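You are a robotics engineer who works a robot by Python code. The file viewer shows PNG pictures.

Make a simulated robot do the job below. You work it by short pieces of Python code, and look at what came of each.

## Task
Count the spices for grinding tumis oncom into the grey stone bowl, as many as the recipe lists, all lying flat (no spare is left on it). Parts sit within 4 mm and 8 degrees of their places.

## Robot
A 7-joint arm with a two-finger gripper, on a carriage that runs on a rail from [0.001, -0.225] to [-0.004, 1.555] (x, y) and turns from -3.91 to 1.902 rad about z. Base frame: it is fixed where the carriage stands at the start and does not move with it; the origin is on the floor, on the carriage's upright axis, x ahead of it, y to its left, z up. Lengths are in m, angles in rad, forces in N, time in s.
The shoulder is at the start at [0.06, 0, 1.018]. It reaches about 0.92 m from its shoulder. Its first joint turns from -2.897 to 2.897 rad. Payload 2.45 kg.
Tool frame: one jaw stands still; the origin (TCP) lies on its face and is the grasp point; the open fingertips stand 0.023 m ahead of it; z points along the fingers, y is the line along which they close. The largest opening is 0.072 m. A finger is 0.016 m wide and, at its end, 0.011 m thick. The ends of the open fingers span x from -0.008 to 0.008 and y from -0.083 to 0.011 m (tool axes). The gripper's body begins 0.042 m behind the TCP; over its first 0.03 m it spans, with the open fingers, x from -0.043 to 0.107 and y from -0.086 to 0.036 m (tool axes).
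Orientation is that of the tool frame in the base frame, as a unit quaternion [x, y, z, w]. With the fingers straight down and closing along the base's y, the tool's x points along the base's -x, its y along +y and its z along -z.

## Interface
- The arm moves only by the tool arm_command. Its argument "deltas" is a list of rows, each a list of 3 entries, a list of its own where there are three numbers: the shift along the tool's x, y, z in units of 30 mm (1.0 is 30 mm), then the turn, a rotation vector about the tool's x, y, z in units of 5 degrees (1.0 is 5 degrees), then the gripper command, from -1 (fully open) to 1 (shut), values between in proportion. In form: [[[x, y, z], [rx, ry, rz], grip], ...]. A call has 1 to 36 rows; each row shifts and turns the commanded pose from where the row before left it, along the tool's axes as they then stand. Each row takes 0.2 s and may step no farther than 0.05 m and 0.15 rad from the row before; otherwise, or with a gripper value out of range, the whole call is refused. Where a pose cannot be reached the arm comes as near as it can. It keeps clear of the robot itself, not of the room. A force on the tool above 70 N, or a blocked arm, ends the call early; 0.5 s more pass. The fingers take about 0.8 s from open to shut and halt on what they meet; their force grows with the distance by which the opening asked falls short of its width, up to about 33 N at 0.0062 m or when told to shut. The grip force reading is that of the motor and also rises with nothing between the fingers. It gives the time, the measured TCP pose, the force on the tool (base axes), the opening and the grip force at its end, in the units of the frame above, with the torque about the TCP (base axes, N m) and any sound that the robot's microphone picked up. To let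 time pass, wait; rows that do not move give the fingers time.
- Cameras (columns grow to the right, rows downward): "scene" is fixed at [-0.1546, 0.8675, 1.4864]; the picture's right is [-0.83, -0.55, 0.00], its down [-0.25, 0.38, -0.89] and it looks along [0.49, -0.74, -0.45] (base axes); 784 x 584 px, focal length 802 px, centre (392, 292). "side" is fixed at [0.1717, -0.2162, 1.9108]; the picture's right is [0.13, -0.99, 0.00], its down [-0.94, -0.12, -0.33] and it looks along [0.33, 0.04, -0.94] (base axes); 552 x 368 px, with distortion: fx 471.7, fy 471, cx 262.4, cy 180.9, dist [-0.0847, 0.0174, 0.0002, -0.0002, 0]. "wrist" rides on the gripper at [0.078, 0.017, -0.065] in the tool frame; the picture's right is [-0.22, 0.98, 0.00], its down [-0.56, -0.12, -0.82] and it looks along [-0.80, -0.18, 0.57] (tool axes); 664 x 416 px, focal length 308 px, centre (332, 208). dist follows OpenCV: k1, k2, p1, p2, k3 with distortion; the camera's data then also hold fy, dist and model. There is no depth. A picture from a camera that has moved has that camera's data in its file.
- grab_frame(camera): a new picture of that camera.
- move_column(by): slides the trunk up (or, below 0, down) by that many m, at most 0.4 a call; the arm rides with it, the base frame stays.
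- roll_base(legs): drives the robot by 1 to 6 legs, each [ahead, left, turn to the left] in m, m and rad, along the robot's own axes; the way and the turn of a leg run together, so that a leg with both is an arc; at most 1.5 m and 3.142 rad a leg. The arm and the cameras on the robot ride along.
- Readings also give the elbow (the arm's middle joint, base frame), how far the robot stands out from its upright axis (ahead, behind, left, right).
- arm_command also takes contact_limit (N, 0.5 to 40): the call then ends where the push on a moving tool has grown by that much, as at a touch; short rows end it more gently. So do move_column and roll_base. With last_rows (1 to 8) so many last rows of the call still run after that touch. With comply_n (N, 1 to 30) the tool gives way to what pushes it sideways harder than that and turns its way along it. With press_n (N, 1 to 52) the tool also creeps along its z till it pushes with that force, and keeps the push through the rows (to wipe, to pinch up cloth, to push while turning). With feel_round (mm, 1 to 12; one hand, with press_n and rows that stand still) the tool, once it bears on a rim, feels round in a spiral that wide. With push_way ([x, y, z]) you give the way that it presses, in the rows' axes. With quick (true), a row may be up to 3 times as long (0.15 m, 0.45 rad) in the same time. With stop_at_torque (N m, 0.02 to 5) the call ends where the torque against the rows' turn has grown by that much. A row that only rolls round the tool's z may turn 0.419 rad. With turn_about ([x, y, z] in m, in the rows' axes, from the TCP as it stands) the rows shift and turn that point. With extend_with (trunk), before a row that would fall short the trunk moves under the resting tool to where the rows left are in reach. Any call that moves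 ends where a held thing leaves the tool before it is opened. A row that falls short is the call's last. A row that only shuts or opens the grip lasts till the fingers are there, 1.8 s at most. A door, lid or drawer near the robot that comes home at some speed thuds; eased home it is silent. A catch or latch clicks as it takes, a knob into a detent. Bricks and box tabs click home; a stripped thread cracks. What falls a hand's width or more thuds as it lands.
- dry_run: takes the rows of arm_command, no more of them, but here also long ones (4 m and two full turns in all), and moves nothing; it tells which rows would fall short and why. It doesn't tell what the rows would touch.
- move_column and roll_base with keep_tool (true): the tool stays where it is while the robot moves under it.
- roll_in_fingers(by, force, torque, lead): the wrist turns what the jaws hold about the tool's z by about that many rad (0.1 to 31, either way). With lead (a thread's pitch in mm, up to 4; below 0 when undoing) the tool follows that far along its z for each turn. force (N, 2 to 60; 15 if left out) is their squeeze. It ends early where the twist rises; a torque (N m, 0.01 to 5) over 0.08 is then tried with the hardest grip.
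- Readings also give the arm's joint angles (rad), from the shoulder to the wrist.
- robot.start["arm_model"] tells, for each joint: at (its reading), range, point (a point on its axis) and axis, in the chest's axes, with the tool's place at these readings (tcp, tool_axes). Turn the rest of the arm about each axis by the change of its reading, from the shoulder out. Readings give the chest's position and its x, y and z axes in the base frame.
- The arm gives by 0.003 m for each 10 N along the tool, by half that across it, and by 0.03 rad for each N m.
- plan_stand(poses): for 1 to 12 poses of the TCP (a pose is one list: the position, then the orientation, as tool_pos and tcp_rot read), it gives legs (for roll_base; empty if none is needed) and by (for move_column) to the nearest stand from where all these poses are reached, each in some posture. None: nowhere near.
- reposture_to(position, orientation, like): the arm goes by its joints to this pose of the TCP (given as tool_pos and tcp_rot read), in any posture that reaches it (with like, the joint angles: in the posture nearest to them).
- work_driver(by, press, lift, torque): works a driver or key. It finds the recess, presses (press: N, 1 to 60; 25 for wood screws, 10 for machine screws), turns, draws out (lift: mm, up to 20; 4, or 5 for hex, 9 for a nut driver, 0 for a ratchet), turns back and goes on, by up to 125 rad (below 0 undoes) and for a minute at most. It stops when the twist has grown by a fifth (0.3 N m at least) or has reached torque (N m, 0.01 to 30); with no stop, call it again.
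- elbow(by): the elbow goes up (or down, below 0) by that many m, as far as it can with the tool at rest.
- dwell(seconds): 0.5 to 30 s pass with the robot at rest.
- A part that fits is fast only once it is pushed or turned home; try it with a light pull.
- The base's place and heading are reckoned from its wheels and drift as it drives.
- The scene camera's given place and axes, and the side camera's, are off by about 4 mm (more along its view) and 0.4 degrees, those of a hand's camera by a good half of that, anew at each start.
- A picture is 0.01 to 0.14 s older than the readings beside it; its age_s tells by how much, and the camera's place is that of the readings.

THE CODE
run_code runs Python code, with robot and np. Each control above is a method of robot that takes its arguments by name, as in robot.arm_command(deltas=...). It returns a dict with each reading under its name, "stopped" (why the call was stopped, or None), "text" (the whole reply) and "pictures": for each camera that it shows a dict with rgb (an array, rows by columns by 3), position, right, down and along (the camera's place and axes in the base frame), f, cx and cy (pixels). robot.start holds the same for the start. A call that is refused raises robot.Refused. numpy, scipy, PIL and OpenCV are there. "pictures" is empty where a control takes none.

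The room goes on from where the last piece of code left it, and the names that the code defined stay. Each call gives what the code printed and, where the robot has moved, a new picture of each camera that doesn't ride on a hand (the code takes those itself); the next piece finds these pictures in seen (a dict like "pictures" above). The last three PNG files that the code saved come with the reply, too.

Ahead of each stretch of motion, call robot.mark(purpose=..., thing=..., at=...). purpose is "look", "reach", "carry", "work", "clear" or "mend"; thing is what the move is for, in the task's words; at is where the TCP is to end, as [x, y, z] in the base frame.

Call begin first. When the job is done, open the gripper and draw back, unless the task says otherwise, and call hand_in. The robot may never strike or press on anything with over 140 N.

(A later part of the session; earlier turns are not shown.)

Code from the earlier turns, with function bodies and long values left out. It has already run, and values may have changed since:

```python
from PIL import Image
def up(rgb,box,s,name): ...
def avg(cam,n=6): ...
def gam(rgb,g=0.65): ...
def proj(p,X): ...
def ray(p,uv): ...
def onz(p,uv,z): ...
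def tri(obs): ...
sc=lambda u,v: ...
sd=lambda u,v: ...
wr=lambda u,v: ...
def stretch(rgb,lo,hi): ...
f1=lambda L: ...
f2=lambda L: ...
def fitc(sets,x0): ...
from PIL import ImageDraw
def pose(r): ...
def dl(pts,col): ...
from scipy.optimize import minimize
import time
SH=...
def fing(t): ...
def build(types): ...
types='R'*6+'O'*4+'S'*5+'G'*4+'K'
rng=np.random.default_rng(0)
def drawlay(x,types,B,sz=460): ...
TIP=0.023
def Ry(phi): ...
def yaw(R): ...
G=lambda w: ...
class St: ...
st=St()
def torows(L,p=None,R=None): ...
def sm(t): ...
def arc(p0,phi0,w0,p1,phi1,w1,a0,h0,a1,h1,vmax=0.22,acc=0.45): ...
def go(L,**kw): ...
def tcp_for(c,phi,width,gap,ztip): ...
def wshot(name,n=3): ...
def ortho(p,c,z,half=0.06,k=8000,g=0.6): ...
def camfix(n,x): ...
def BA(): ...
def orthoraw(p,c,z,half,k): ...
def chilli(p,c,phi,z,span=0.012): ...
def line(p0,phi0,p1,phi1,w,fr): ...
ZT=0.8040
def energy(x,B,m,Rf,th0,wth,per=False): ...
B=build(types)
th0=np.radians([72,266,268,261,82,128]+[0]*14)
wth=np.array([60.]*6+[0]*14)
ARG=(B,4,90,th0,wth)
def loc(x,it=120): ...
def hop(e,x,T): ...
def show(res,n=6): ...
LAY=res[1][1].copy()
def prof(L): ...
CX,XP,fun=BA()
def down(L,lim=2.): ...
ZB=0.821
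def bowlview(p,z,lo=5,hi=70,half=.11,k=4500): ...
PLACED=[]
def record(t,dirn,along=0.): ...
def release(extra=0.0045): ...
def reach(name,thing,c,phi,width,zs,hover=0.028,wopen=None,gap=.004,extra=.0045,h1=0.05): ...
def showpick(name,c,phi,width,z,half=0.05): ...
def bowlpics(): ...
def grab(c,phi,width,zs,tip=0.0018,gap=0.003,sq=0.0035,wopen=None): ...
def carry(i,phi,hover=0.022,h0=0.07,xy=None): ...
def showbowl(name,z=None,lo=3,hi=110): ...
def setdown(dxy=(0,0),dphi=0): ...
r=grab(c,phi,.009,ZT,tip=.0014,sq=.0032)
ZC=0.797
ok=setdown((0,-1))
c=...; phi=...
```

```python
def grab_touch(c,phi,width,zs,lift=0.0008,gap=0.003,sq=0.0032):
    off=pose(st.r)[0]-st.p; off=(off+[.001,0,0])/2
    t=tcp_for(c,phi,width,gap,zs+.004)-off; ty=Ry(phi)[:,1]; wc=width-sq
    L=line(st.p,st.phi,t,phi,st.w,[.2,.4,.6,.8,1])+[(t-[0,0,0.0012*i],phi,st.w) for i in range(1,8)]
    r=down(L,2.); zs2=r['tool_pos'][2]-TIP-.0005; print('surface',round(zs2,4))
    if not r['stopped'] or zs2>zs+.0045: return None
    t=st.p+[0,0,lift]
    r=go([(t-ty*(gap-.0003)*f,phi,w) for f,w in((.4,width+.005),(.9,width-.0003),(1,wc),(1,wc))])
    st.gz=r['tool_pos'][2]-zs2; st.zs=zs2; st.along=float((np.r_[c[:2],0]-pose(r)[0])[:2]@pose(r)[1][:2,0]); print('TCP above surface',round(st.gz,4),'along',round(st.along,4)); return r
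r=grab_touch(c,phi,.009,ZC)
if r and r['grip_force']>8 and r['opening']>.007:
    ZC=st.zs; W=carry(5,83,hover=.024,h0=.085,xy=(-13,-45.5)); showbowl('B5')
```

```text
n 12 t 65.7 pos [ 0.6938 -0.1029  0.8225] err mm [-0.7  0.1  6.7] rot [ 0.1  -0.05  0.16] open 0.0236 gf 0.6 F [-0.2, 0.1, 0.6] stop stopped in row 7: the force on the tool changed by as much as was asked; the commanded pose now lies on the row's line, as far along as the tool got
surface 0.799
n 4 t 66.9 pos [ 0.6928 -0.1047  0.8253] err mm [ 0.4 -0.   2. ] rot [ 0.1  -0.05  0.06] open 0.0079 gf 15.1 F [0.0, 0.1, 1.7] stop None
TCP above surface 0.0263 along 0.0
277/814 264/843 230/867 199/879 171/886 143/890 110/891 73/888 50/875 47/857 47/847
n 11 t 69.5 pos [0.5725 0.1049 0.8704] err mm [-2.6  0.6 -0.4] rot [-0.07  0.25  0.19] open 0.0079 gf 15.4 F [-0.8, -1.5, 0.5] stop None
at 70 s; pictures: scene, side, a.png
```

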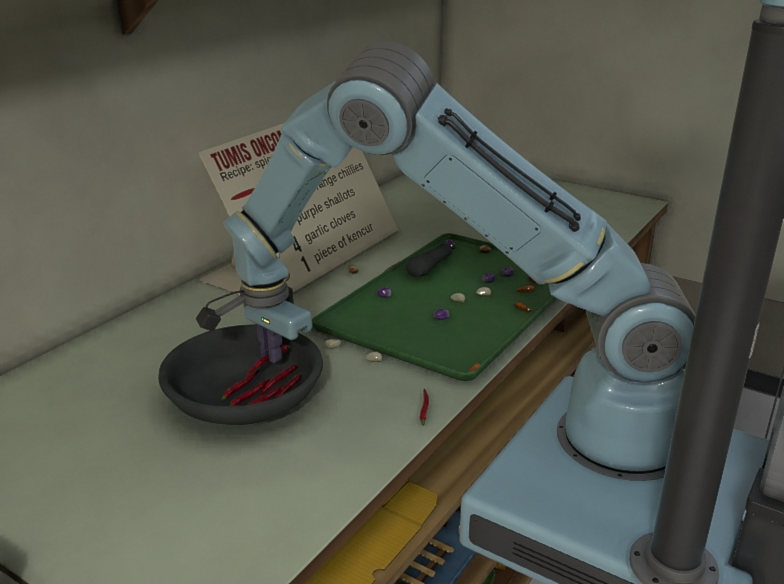

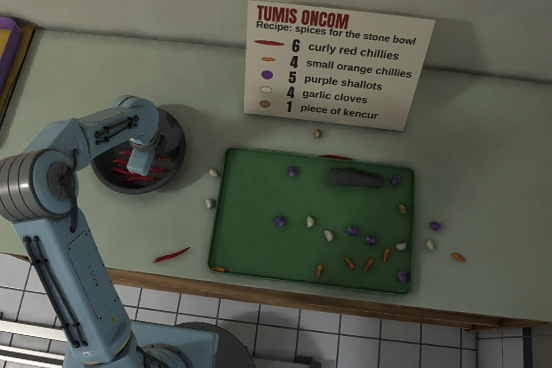

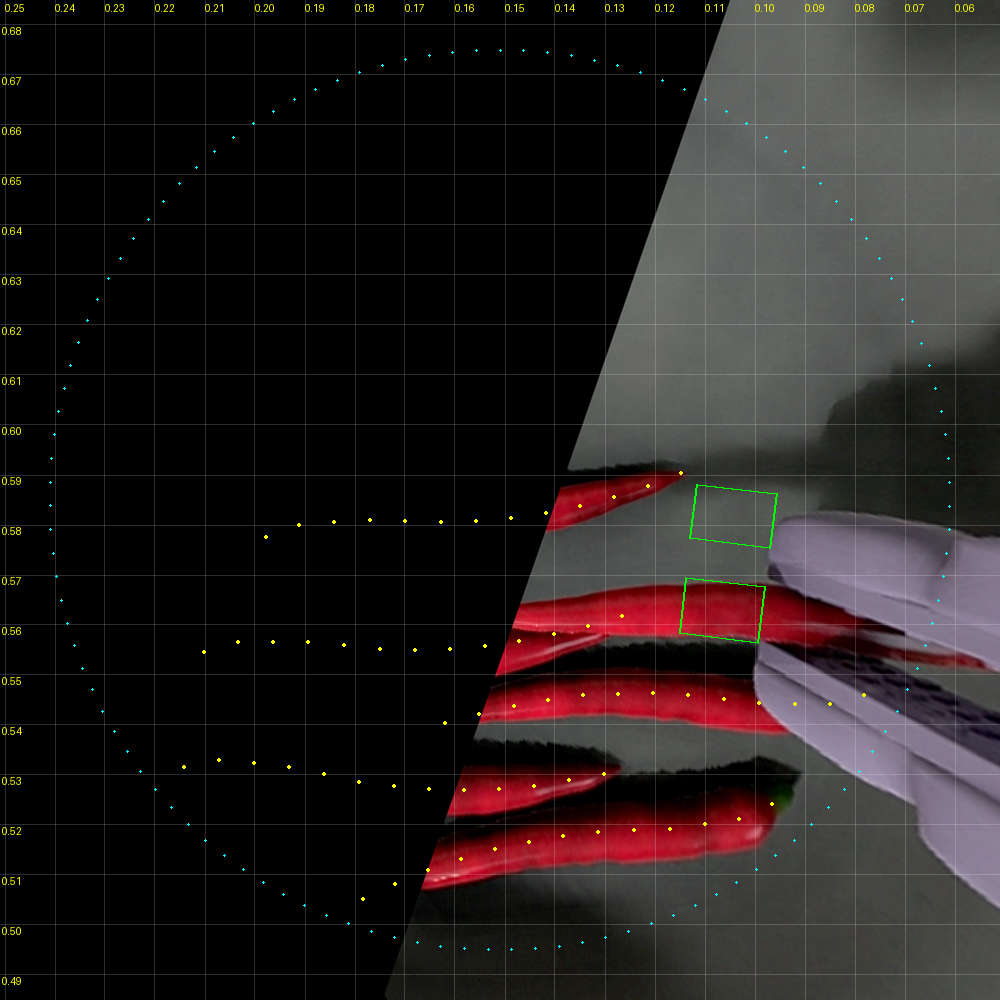

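```python
ok=setdown((0,-.7))
if ok:
    record('R',1,st.along); wshot('B5d')
    c=np.array([0.3548,-0.3236]); W=reach('O1h','small orange chilli',c,176,.0095,ZT)
    c,phi,wd=chilli(camfix('O1h',CX),c,176,0.8088,.006); print(c,phi,wd); showpick('O1h',c,phi,wd,.8088); bowlpics()
```

```text
n 12 t 72.1 pos [0.5769 0.1042 0.8488] err mm [-0.   0.5  6.9] rot [-0.07  0.25  0.19] open 0.0079 gf 15.0 F [-0.5, -0.2, -0.5] stop stopped in row 10: the force on the tool changed by as much as was asked; the commanded pose now lies on the row's line, as far along as the tool got
touch height vs expected (mm) 1.5 moment [0.0, 0.0, 0.01]
placed 6 R [-12.4 -46.3] 83
47/841 56/867 95/877 136/881 171/883 199/884 225/884 250/884 273/883 297/882 321/881 345/879 372/877 403/874 442/868 479/860 506/851 519/840 520/831
n 3 t 73.0 pos [0.5813 0.104  0.8508] err mm [2.3 0.6 0. ] rot [-0.07  0.25  0.19] open 0.0131 gf 0.1 F [0.9, 0.0, 0.5] stop None
n 19 t 77.3 pos [ 0.3555 -0.3166  0.8572] err mm [ 1.3 -1.1  2.7] rot [-0.12 -0.11 -0.24] open 0.0242 gf 0.1 F [-0.2, 0.0, 0.3] stop None
[ 0.35491385 -0.32197189] 168.84946772420753 0.009039462149233258
at 77 s; pictures: scene, side, a.png, b.png
```

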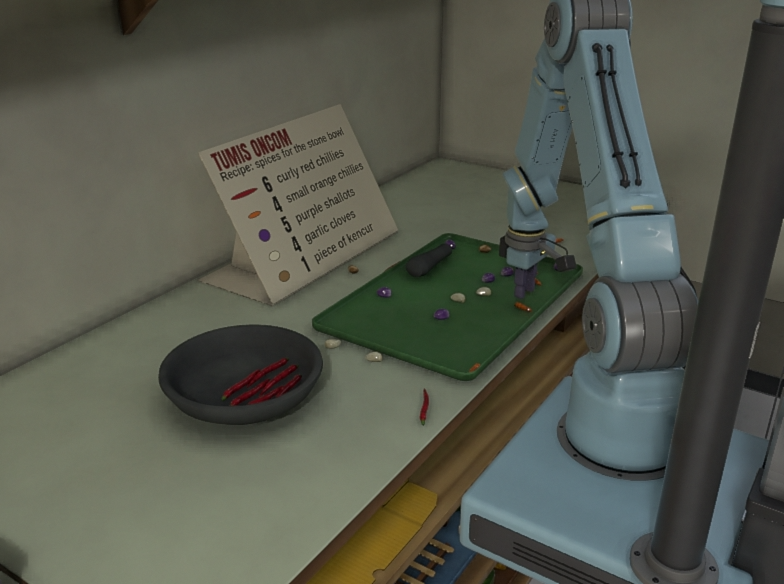

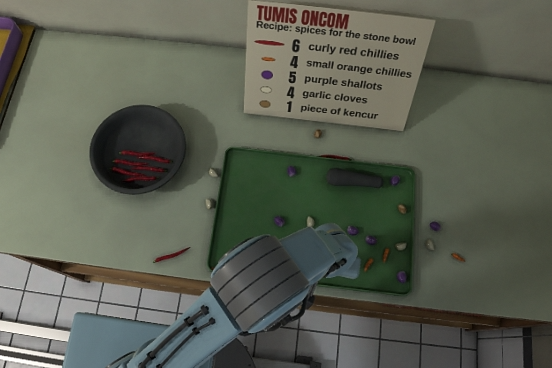

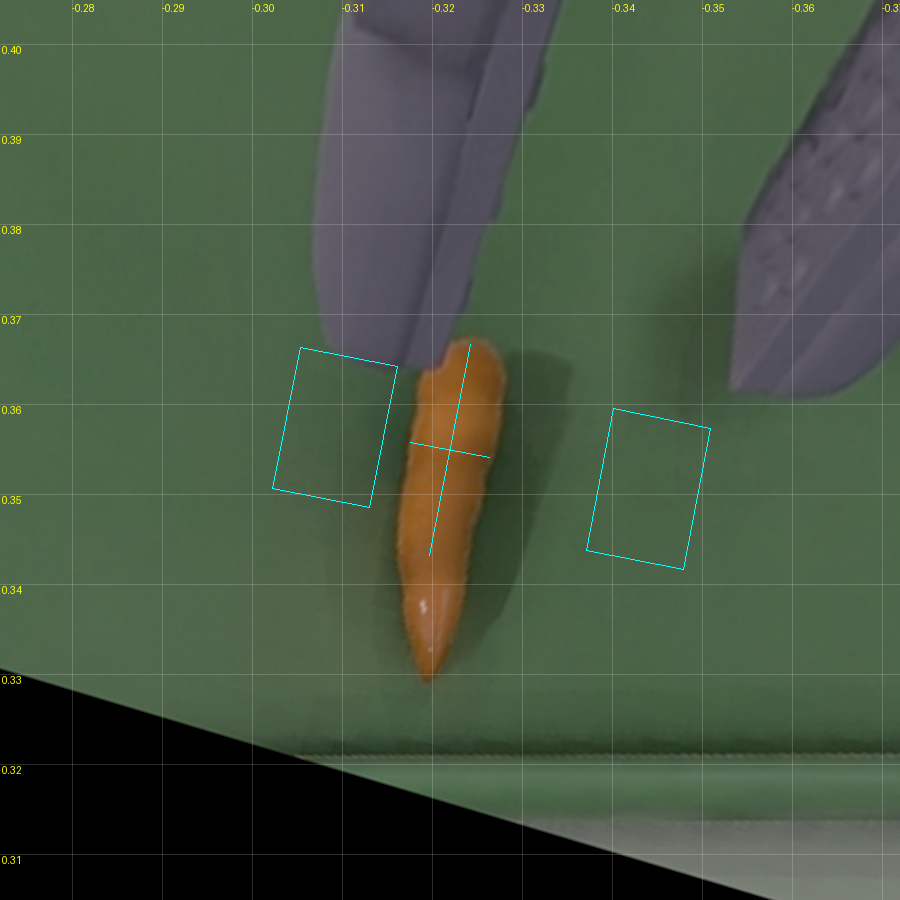

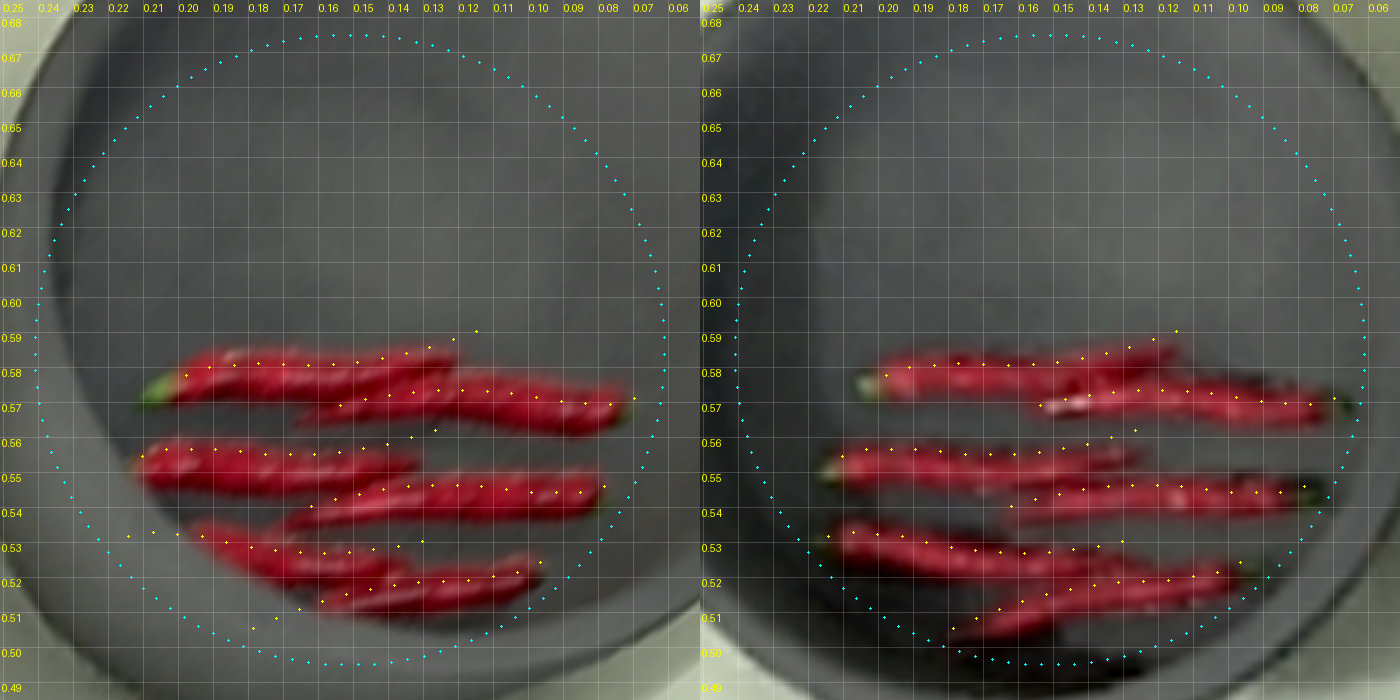

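```python
ortho(camfix('O1h',CX),(0.44,-0.38),ZT+.008,0.17,3300).save('b.png')
cO1,phiO1=c.copy(),phi
def replan(T=20,x0=None,restarts=0,m=4.5):
    global B,ARG,types
    B=build(types); n=len(PLACED); C,own,isf,a,b=B; k=own[b]>=n; keep=~(isf&(own<n)); B=(C,own,isf,a[k],b[k])
    C=C.copy(); B=(C,)+B[1:]
    F=np.array([p[1:] for p in PLACED]); ARG=(B,m,90.5,th0,wth)
    def f(y):
        e,g=energy(np.r_[F.ravel(),y],*ARG); return e,g[3*n:]
    def loc(x,it=100):
        o=minimize(f,x[n:].ravel(),jac=True,method='L-BFGS-B',options=dict(maxiter=it,ftol=1e-5)); return o.fun,np.vstack([F,o.x.reshape(-1,3)])
    def hop(e,x,T):
        t0=time.time()
        while time.time()-t0<T:
            y=x.copy(); pe=energy(x.ravel(),*ARG,per=True)[0]+1; pe[:n]=0; i=rng.choice(20,p=pe/pe.sum()); u=rng.random()
            if u<.4:
                best=None
                for _ in range(25):
                    z=x.copy(); r=80*np.sqrt(rng.random());a=rng.random()*6.283; z[i]=r*np.cos(a),r*np.sin(a),rng.random()*125.6; ee=energy(z.ravel(),*ARG)[0]
                    if best is None or ee<best[0]: best=(ee,z)
                y=best[1]
            elif u<.7:
                j=rng.integers(n,20); y[[i,j]]=y[[j,i]]
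            elif u<.8: y[i,2]+=62.8
            else: y[i]+=rng.normal(0,[8,8,15])
            e2,y=loc(y,60)
            if e2<e: e,x=e2,y
        return e,x
    out=[loc(LAY if x0 is None else x0)]
    for _ in range(restarts):
        x=LAY.copy(); r=80*np.sqrt(rng.random(20-n));a=rng.uniform(-1.55,1.75,20-n); x[n:]=np.c_[r*np.cos(a),r*np.sin(a),np.where(wth[n:]>0,th0[n:]+rng.normal(0,.6,20-n),rng.random(20-n)*6.28)*20]; out.append(loc(x))
    out=out[:1]+sorted(out[1:],key=lambda t:t[0])[:5]
    if T: out=[hop(*o,T/len(out)) for o in out]
    out.sort(key=lambda t:t[0]); return out
SH['O']=[(-11,0,5),(-5,0,5),(1,0,4.8),(7,0,4.5),(13,0,4),(19.5,0,3)]
th0=np.radians([0]*6+[140,70,135,140]+[0]*10); wth=np.array([0]*6+[40.]*4+[0]*10)
res=replan(70,restarts=300); show(res)
```

```text
47 [2.8 3.2]
66 [2.3 3.1]
66 [2.2 3.2]
70 [2.6 3.2]
74 [2.  2.6]
92 [1.2 2.3]
at 77 s; pictures: b.png, a.png
```

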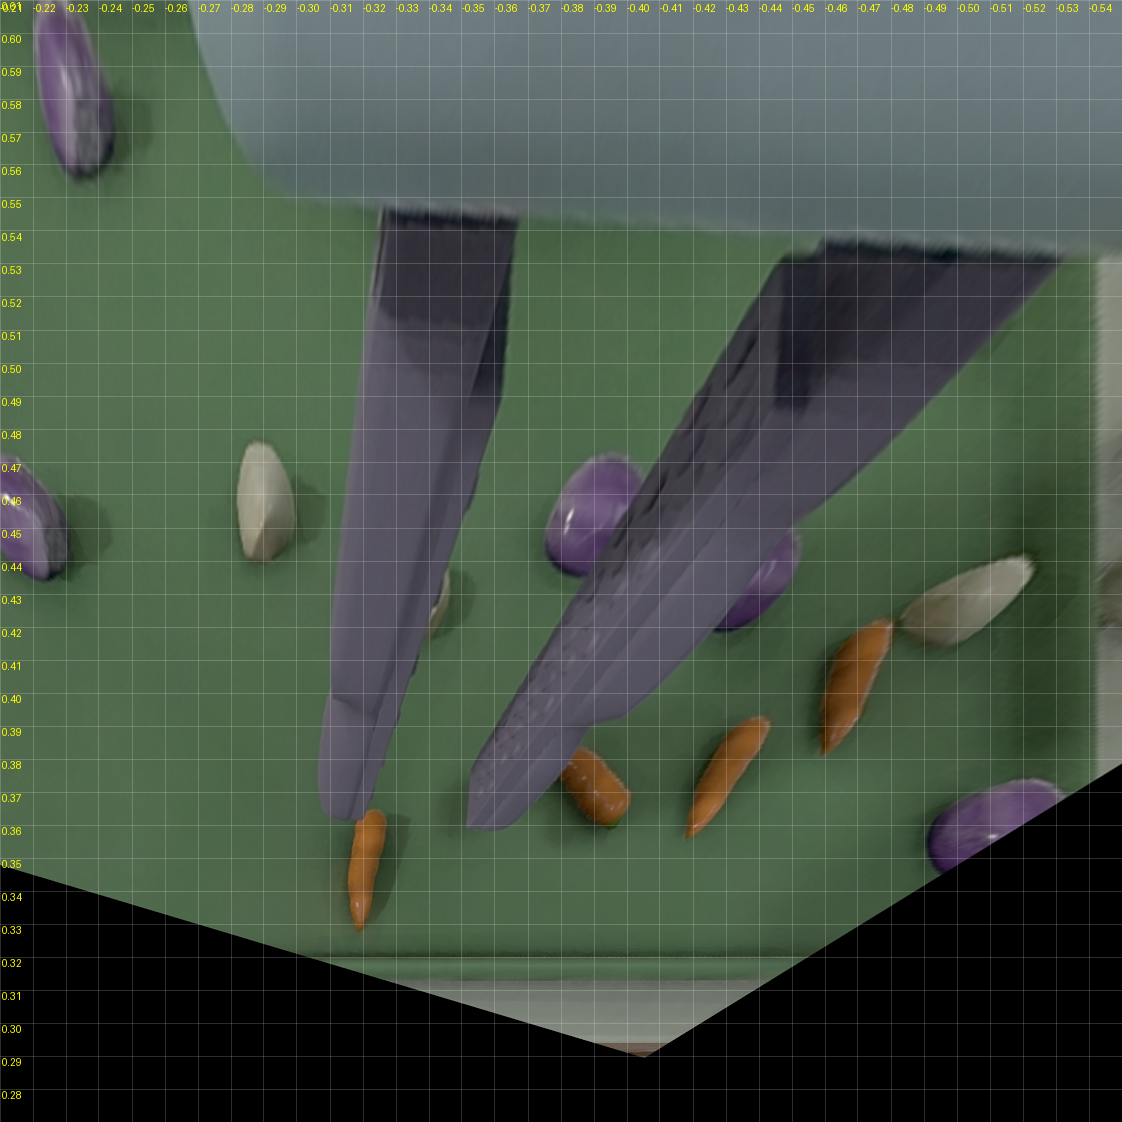

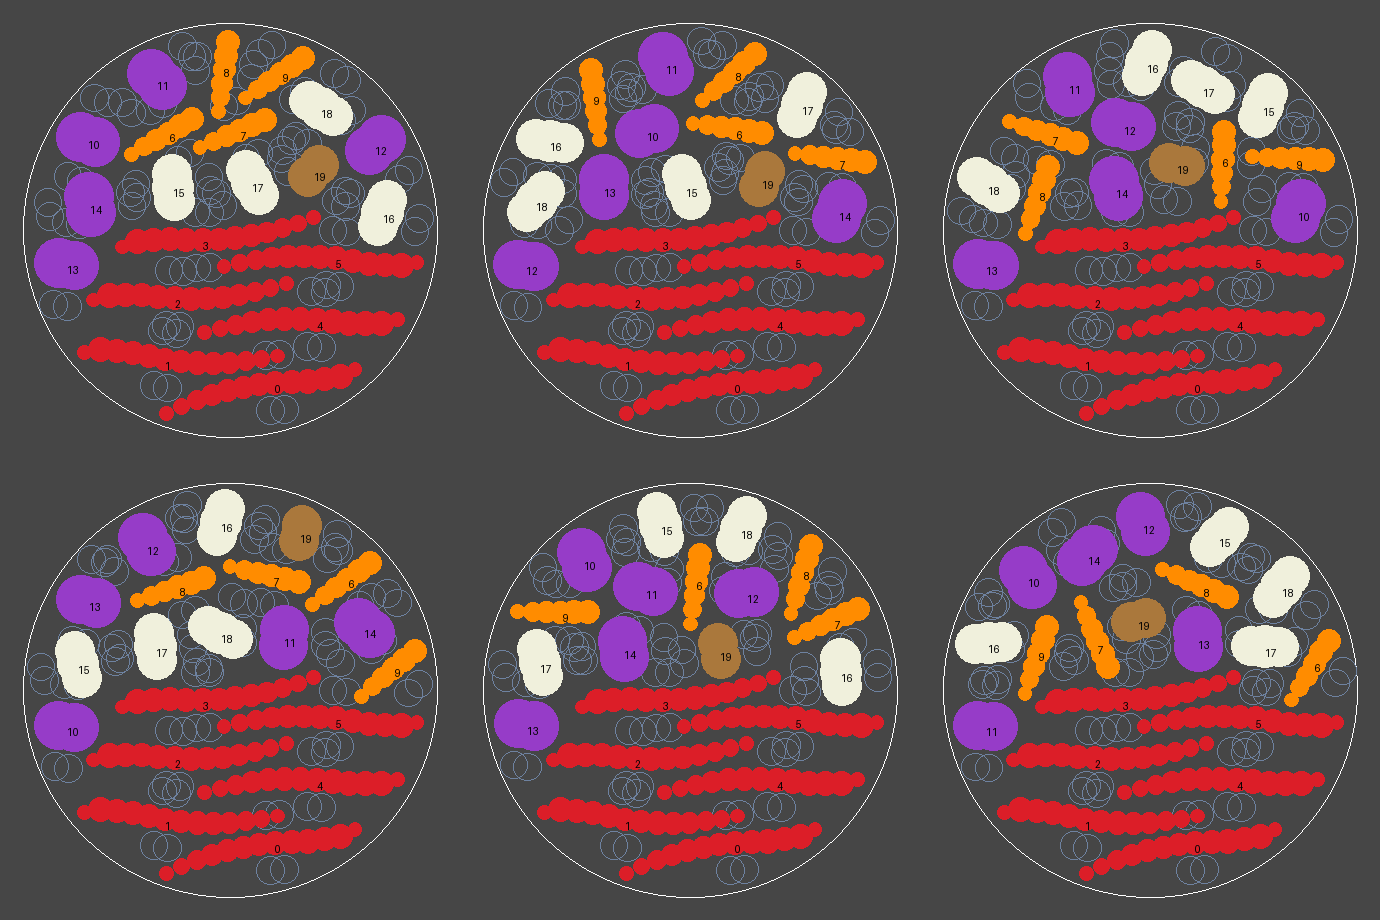

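```python
SH['R']=[(-40,-1.5,2.5)]+SH['R']
LAY=res[0][1].copy(); res=replan(15); LAY=res[0][1].copy(); print(res[0][0],energy(LAY.ravel(),*ARG,per=True)[1:])
def lay(): print([(i,types[i],*LAY[i,:2].round(1).tolist(),round(np.degrees(LAY[i,2]/20))%360) for i in range(len(PLACED),20)]); drawlay(LAY,types,B,700).save('c.png')
lay()
_camfix=camfix
def bowlpics():
    a=avg('scene',4); b=avg('side',4); im=Image.new('RGB',(1400,700))
    A=dict(camfix('scene',CX),rgb=a['rgb']); A['position']=A['position']+[.003,-.003,0]; Bq=dict(camfix('side',CX),rgb=b['rgb']); Bq['position']=Bq['position']+[.003,0,0]
    im.paste(bowlview(A,ZB+.005,5,150,.1,3500),(0,0)); im.paste(bowlview(Bq,ZB+.005,5,150,.1,3500),(700,0))
    d=ImageDraw.Draw(im)
    for t,x,y,th in PLACED:
        for o in(0,700):
            for s_,t_,r_ in SH[t]:
                X=x+np.cos(th/20)*s_-np.sin(th/20)*t_;Y=y+np.sin(th/20)*s_+np.cos(th/20)*t_;u,v=o+350-Y*3.5,350-X*3.5; d.ellipse([u-1,v-1,u+1,v+1],fill='yellow')
    im.save('b.png')
ang=lambda i:np.degrees(LAY[i,2]/20)%360
r=grab(np.array([0.3538,-0.3218]),170,.009,ZT,tip=.0016,sq=.0032)
if r['grip_force']>8 and r['opening']>.007 and 60<ang(6)<210:
    W=carry(6,ang(6),hover=.024); showbowl('B6')
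```

```text
139.206206515479 (np.float64(1.6510008329076484), np.float64(0.4412704224892394))
[(6, 'O', 43.2, 24.4, 120), (7, 'O', 43.4, -6.5, 111), (8, 'O', 70.7, -0.3, 169), (9, 'O', 67.6, -25.5, 123), (10, 'S', 66.5, 29.3, 220), (11, 'S', -10.8, 70.6, 249), (12, 'S', 17.9, 26.5, 181), (13, 'S', 43.8, 58.2, 69), (14, 'S', 32.2, -66.1, 283), (15, 'G', 51.2, -42.0, 238), (16, 'G', 16.5, 64.2, 191), (17, 'G', 20.3, -9.5, 26), (18, 'G', 24.2, -37.2, 136), (19, 'K', 5.7, -65.6, 358)]
n 9 t 79.4 pos [ 0.3554 -0.3147  0.8278] err mm [1.9 1.8 0.5] rot [-0.01 -0.11 -0.1 ] open 0.0083 gf 19.9 F [-0.7, -0.2, 2.2] stop None
TCP above surface 0.0238 along 0.0003
521/818 498/839 458/853 416/863 373/870 331/875 288/879 245/882 203/885 160/886 118/887 77/886 39/884 29/879 47/871 52/854 52/845
n 17 t 83.2 pos [0.6304 0.1765 0.8683] err mm [-0.7 -0.2  0. ] rot [-0.1   0.06 -0.24] open 0.0083 gf 20.3 F [1.5, 0.5, 0.8] stop None
at 83 s; pictures: scene, side, c.png, a.png
```

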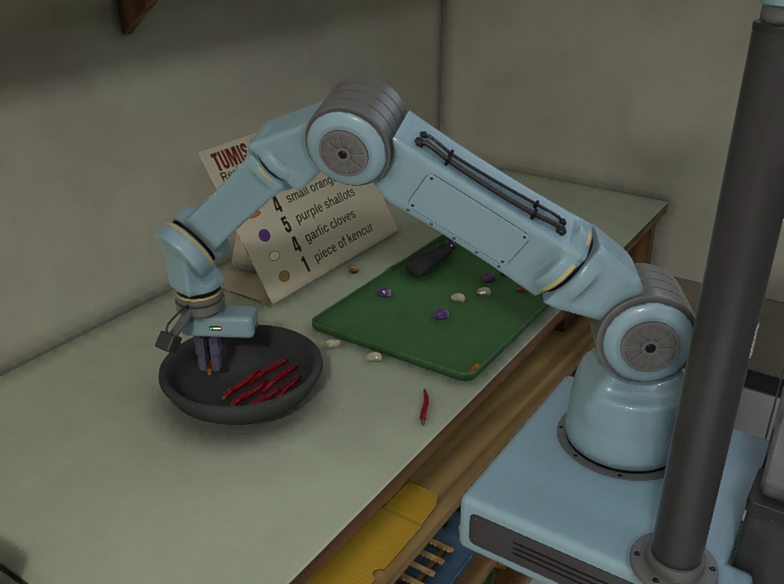

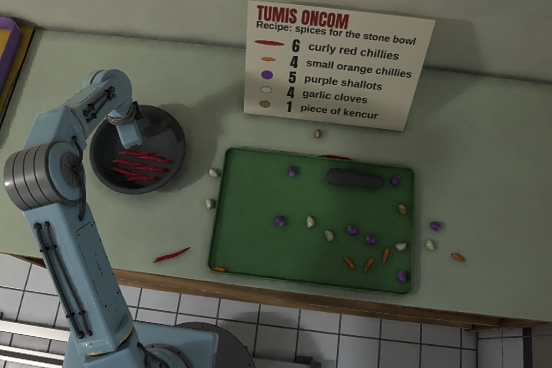

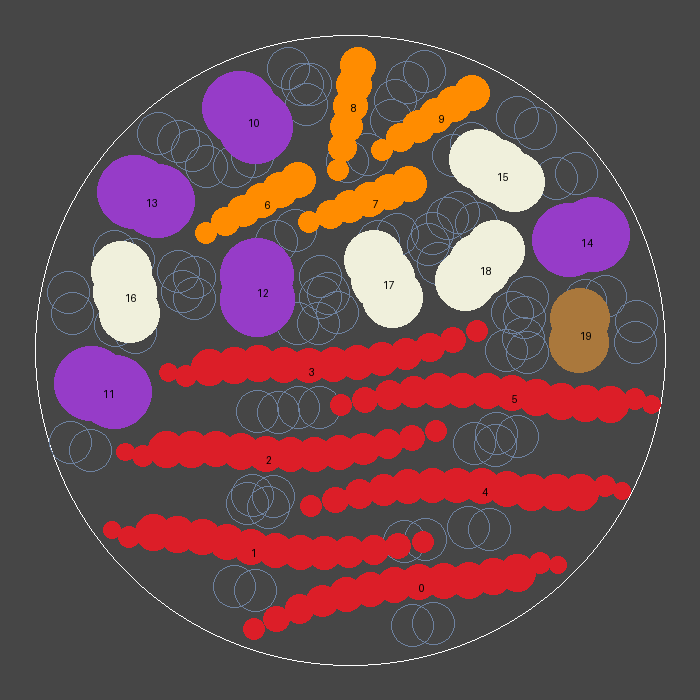

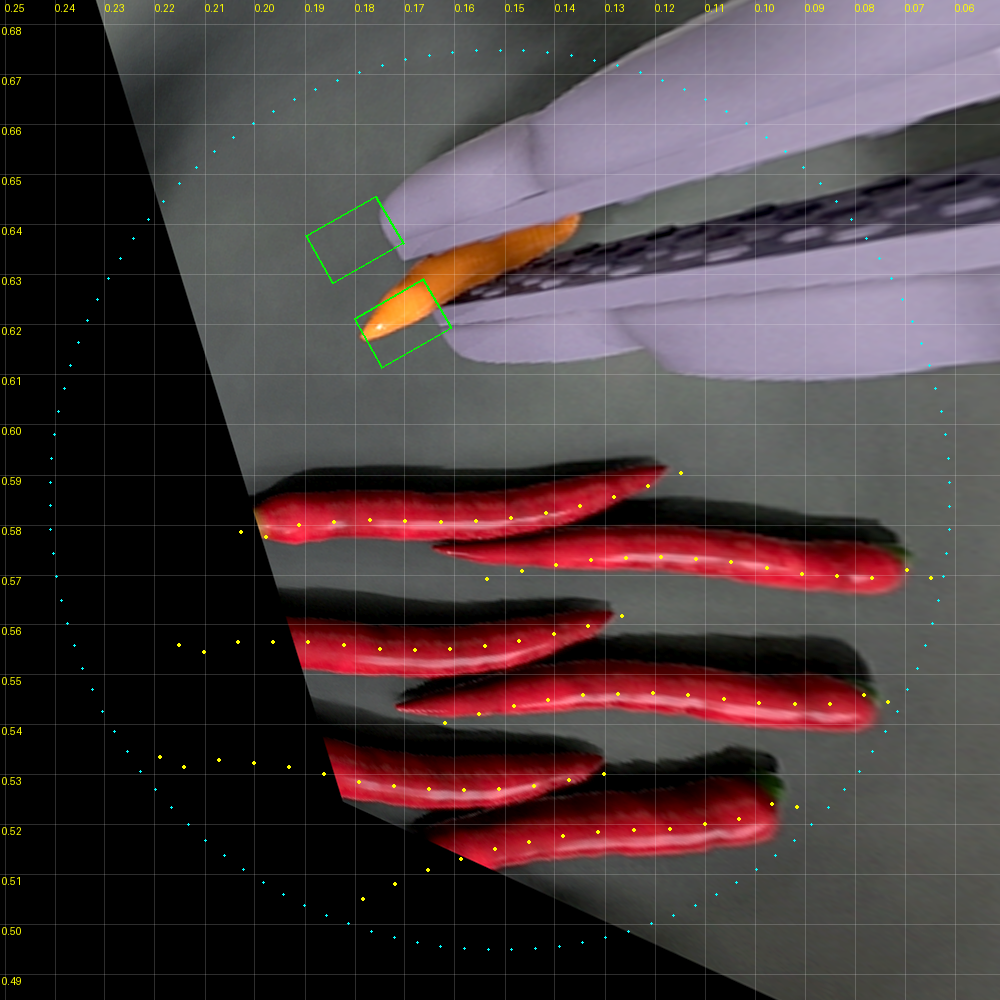

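```python
ok=setdown((0,0))
if ok:
    record('O',1,st.along); wshot('B6d')
    c=np.array([0.3758,-0.3930]); W=reach('O2h','small orange chilli',c,41,.0095,ZT,hover=.03)
    c,phi,wd=chilli(camfix('O2h',CX),c,41,0.8088,.006); print(c,phi,wd); showpick('O2h',c,phi,wd,.8088); bowlpics()
```

```text
n 12 t 85.5 pos [0.6316 0.1785 0.8446] err mm [-0.4  1.4  5.2] rot [-0.1   0.06 -0.24] open 0.0083 gf 20.3 F [-0.3, 0.0, 0.0] stop stopped in row 9: the force on the tool changed by as much as was asked; the commanded pose now lies on the row's line, as far along as the tool got
touch height vs expected (mm) -0.2 moment [0.02, 0.02, 0.01]
placed 7 O [42.5 25.6] 119
55/838 46/863 34/872 61/877 100/879 141/881 183/882 222/882 259/882 296/881 334/880 375/878 418/875 461/872 503/867 542/860 571/852 587/842 587/833
n 3 t 86.6 pos [0.6334 0.1803 0.8466] err mm [-0.4  2.2  0. ] rot [-0.1   0.06 -0.24] open 0.0136 gf 0.0 F [1.3, -0.2, -0.4] stop None
n 19 t 90.9 pos [ 0.3797 -0.3997  0.8577] err mm [-0.6  0.5  1.2] rot [0.36 0.01 0.07] open 0.0244 gf 0.1 F [0.7, -0.1, 0.5] stop None
[ 0.37635021 -0.39363294] 34.68448295277888 0.008760584807638338
at 91 s; pictures: scene, side, a.png, b.png
```

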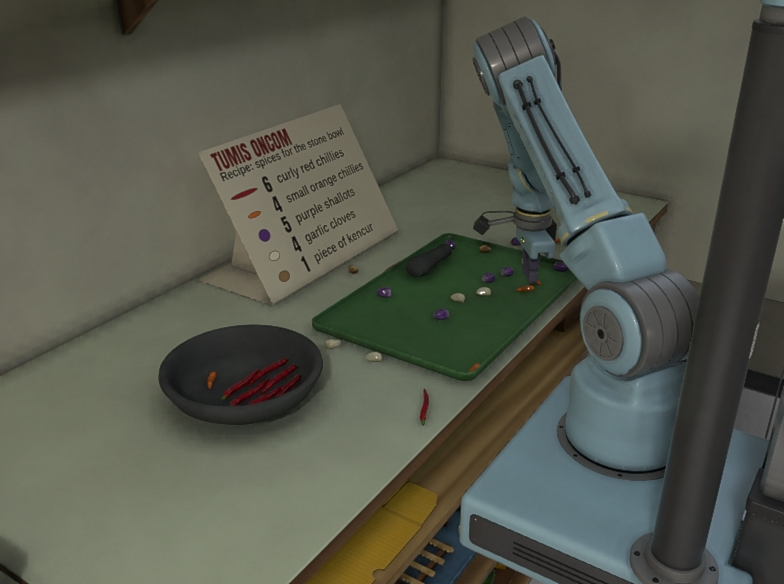

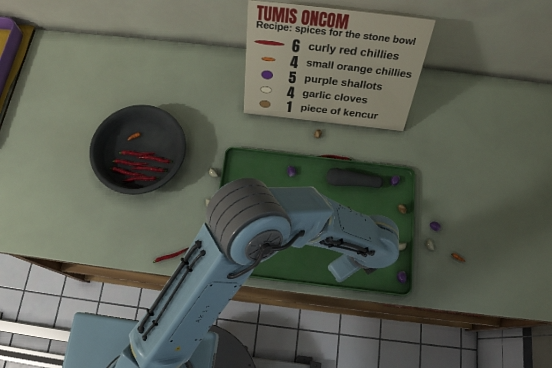

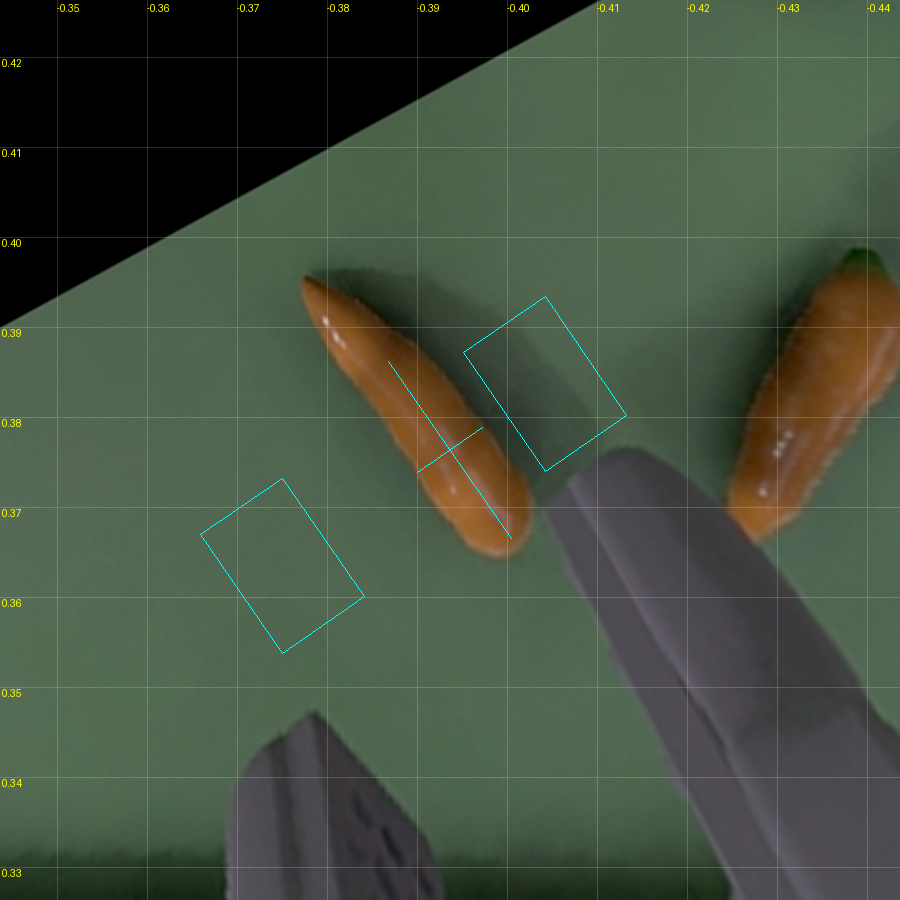

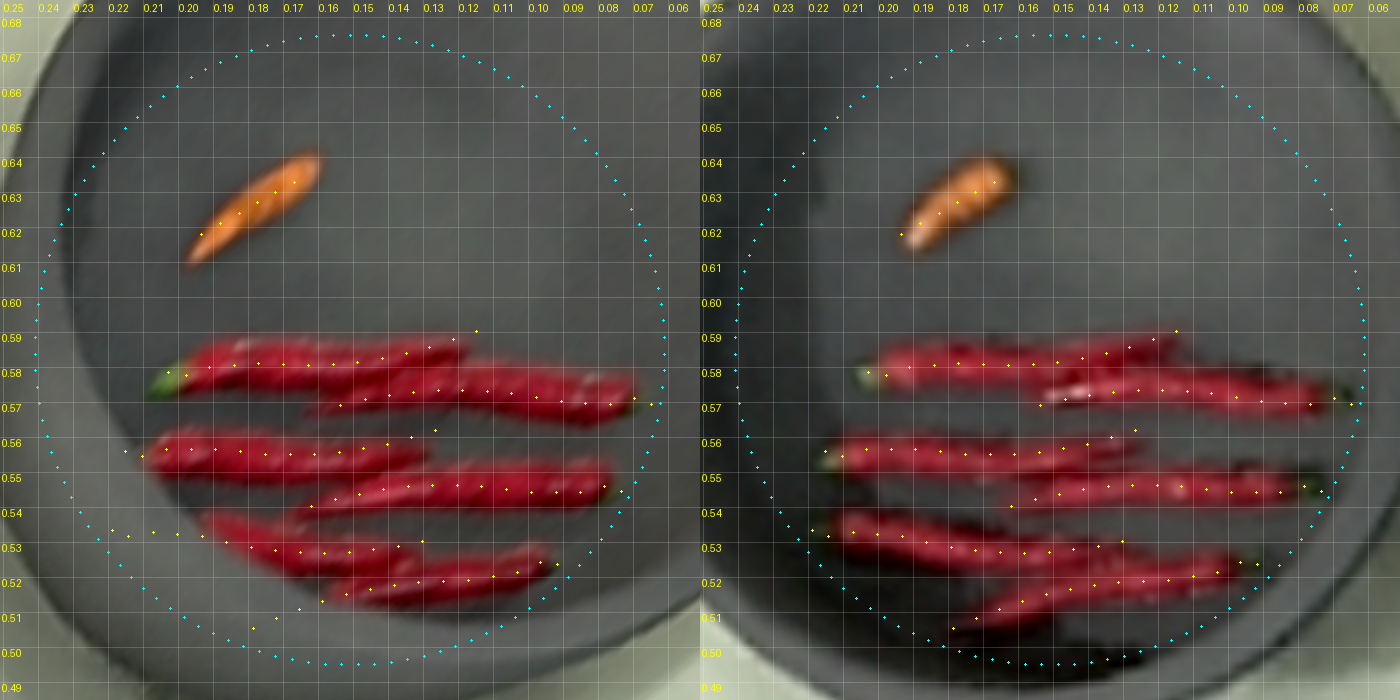

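```python
def grab(c,phi,width,zs,tip=0.0018,gap=0.003,sq=0.0035,wopen=None):
    off=pose(st.r)[0]-st.p; off=(off+[.001,.0005,0])/2
    t=tcp_for(c,phi,width,gap,zs+tip)-off; ty=Ry(phi)[:,1]; w0=wopen or st.w; wc=width-sq
    L=line(st.p,st.phi,t,phi,w0,[.2,.5,.78,.95,1])
    L+=[(t-ty*(gap-.0003)*f,phi,w) for f,w in((.4,width+.005),(.9,width-.0003),(1,wc),(1,wc))]
    r=go(L); st.gz=r['tool_pos'][2]-zs; st.gc=np.array(c); st.along=float((np.r_[c[:2],0]-pose(r)[0])[:2]@pose(r)[1][:2,0]); print('TCP above surface',round(st.gz,4),'along',round(st.along,4))
    return r
OFF=np.array([.0005,.0008,.0005])
r=grab(c+[.0005,.0003],35.5,.009,ZT,tip=.002,sq=.003)
if r['grip_force']>8 and r['opening']>.007:
    W=carry(7,ang(7),hover=.024); showbowl('B7')
```

```text
n 9 t 92.7 pos [ 0.3797 -0.3968  0.8308] err mm [0.2 0.9 2.4] rot [ 0.07  0.14 -0.12] open 0.0079 gf 17.7 F [-0.5, 0.6, -0.1] stop None
TCP above surface 0.0268 along -0.0003
585/820 561/840 520/854 478/863 435/870 392/876 352/880 314/883 276/886 237/888 197/889 154/889 113/889 75/887 49/882 45/874 47/857 47/848
n 18 t 96.8 pos [0.6338 0.1457 0.8743] err mm [2.  0.1 3. ] rot [-0.06 -0.09 -0.14] open 0.0079 gf 17.6 F [-0.5, -0.6, 0.2] stop None
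at 97 s; pictures: scene, side, a.png
```

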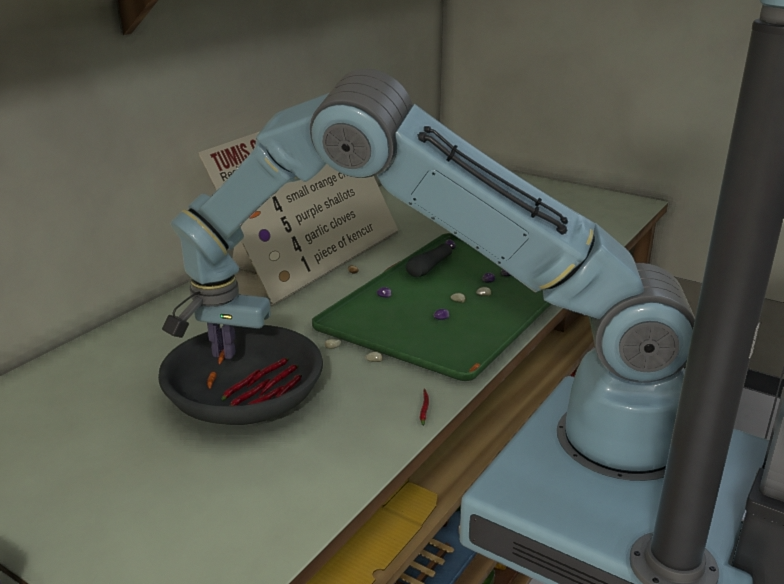

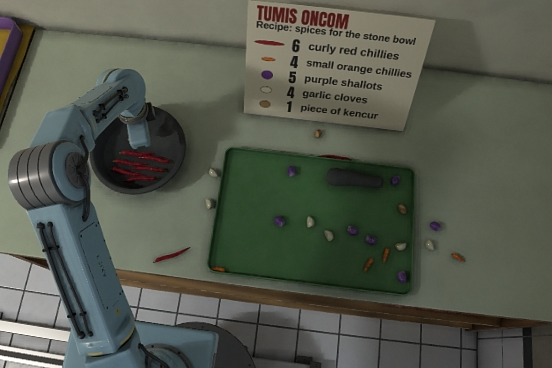

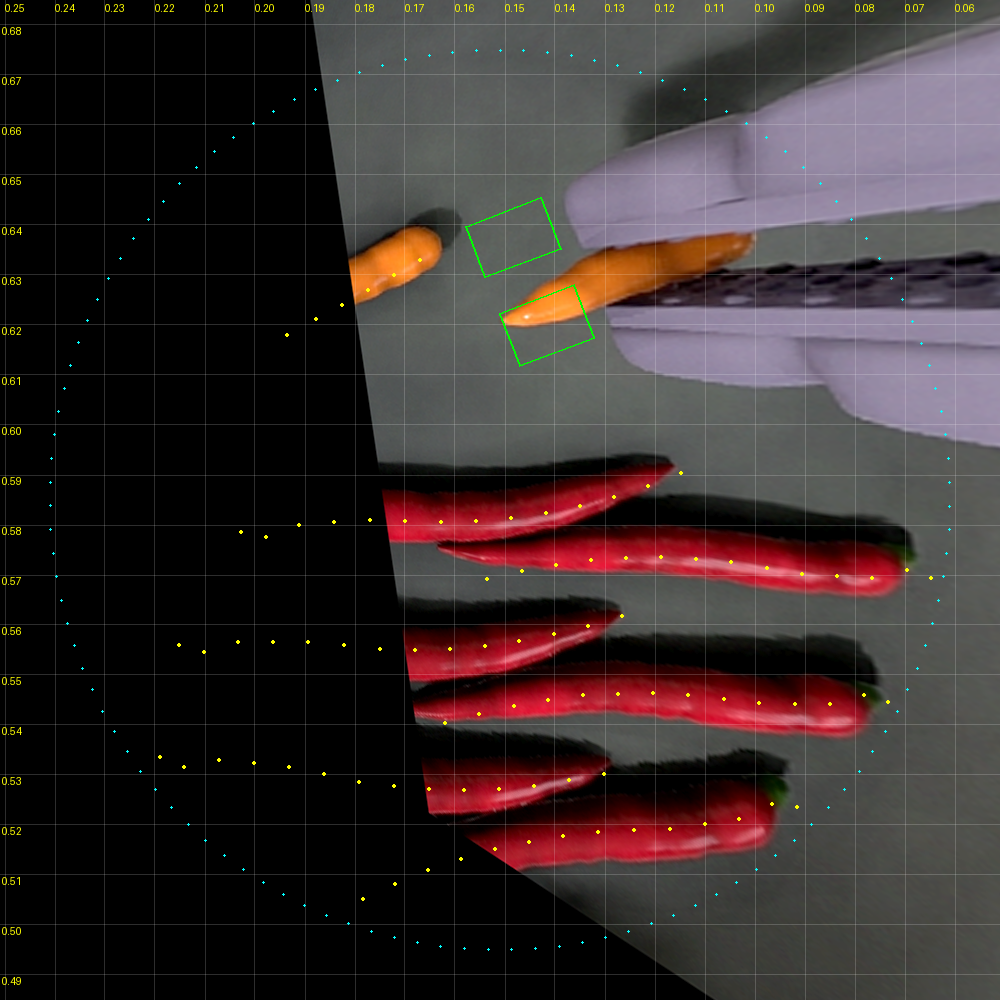

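```python
ok=setdown((0,-.5))
if ok:
    record('O',1,st.along); wshot('B7d')
    c=np.array([0.3835,-0.4355]); W=reach('O3h','small orange chilli',c,152,.0095,ZT,hover=.03)
    c,phi,wd=chilli(camfix('O3h',CX),c,152,0.8088,.006); print(c,phi,wd); showpick('O3h',c,phi,wd,.8088); bowlpics()
```

```text
n 12 t 99.9 pos [0.6322 0.1457 0.8471] err mm [1.1 0.3 4.7] rot [-0.06 -0.09 -0.14] open 0.0079 gf 17.5 F [-0.1, -0.4, 0.1] stop stopped in row 12: the force on the tool changed by as much as was asked; the commanded pose now lies on the row's line, as far along as the tool got
touch height vs expected (mm) -0.7 moment [0.04, -0.02, 0.04]
placed 8 O [43.3 -7.1] 111
48/841 46/866 62/875 96/879 137/882 178/883 221/884 264/884 307/883 351/881 394/879 438/877 481/873 525/868 565/861 594/853 611/842 612/833
n 3 t 101.1 pos [0.6332 0.1465 0.8477] err mm [ 0.2  0.4 -1.4] rot [-0.06 -0.09 -0.14] open 0.0128 gf 0.0 F [-0.1, 0.5, 0.0] stop None
n 18 t 105.1 pos [ 0.3857 -0.4289  0.8562] err mm [-1.4 -0.3 -0.3] rot [-0.08  0.14 -0.24] open 0.0248 gf 0.1 F [-0.2, -0.2, -0.3] stop None
[ 0.38276191 -0.43688815] 148.55793508984928 0.008512760179044041
at 105 s; pictures: scene, side, a.png, b.png
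```

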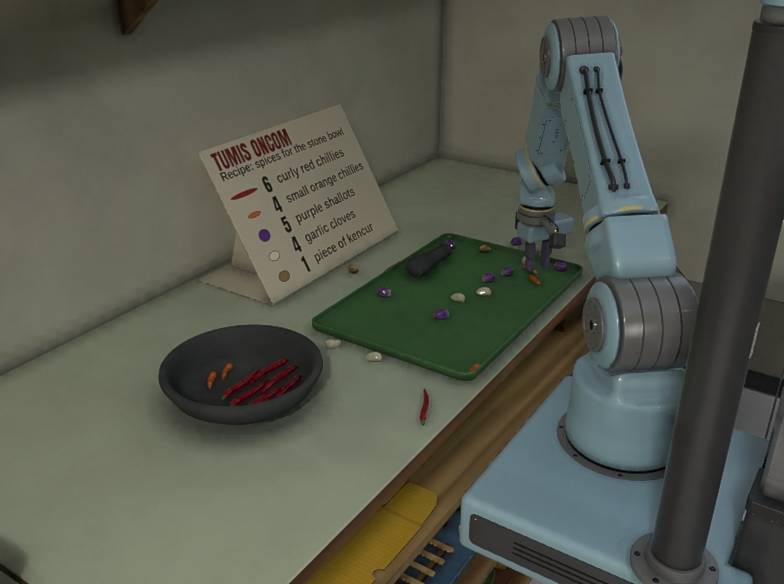

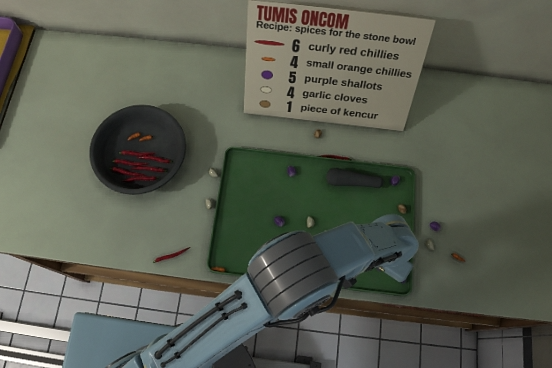

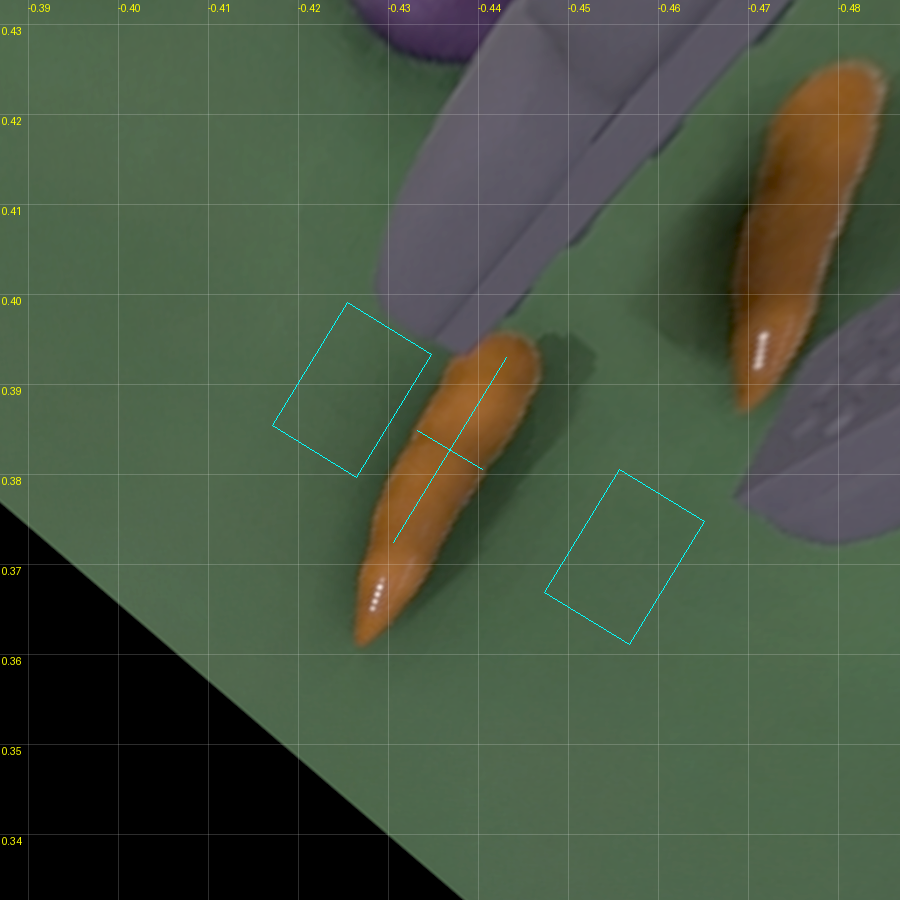

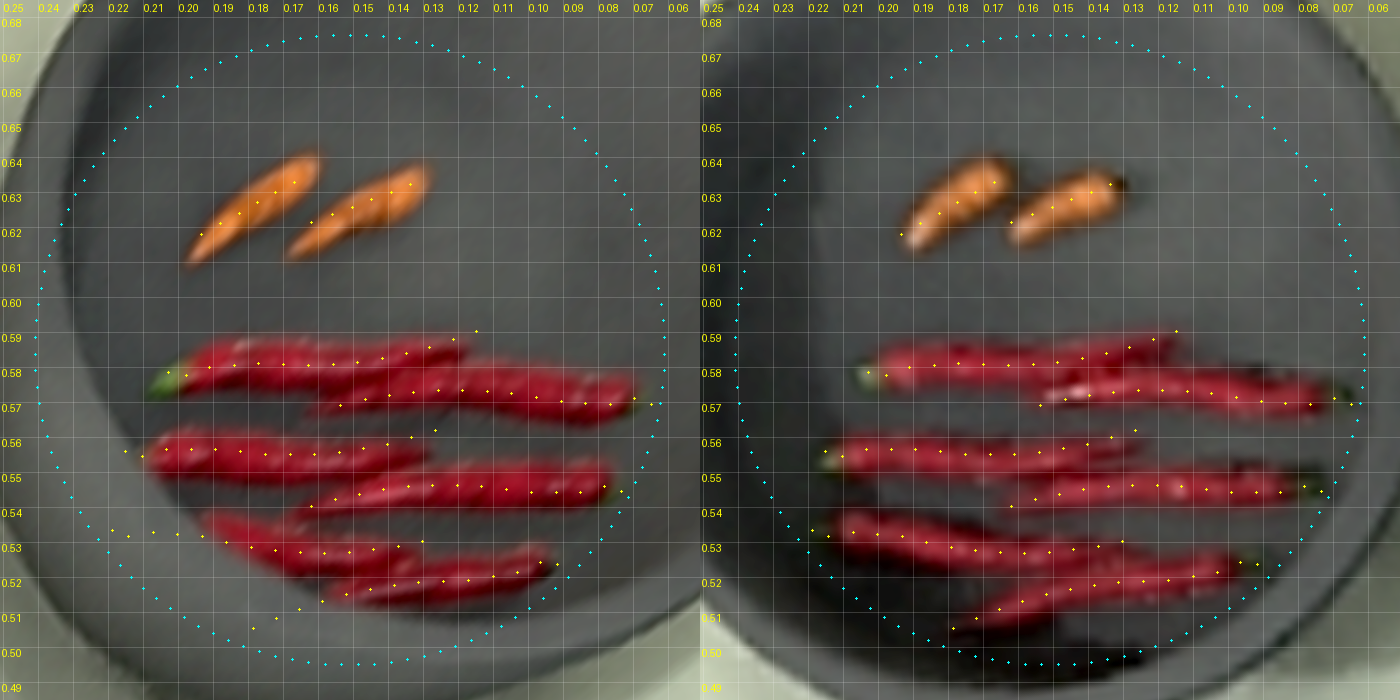

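```python
SH['O']=[(-14.5,0,2.5),(-10,0,5),(-5,0,5),(1,0,4.6),(7,0.2,4.3),(13,1,3.8),(19.5,2.8,2.5)]
import inspect
_energy=energy
def energy(x,B,m,Rf,th0,wth,per=False): return _energy(x,B,m,Rf-1.5,th0,wth,per)
th0[8:10]=np.radians([140,150])
cO,phiO=c.copy(),phi
res=replan(60,restarts=200,m=4); show(res)
```

```text
203 [ 1.4 -1.1]
229 [ 1.1 -1.1]
235 [ 0.8 -1.1]
249 [ 0.3 -1.1]
257 [-0.2 -1.1]
277 [ 1.  -1.1]
at 105 s; pictures: a.png
```

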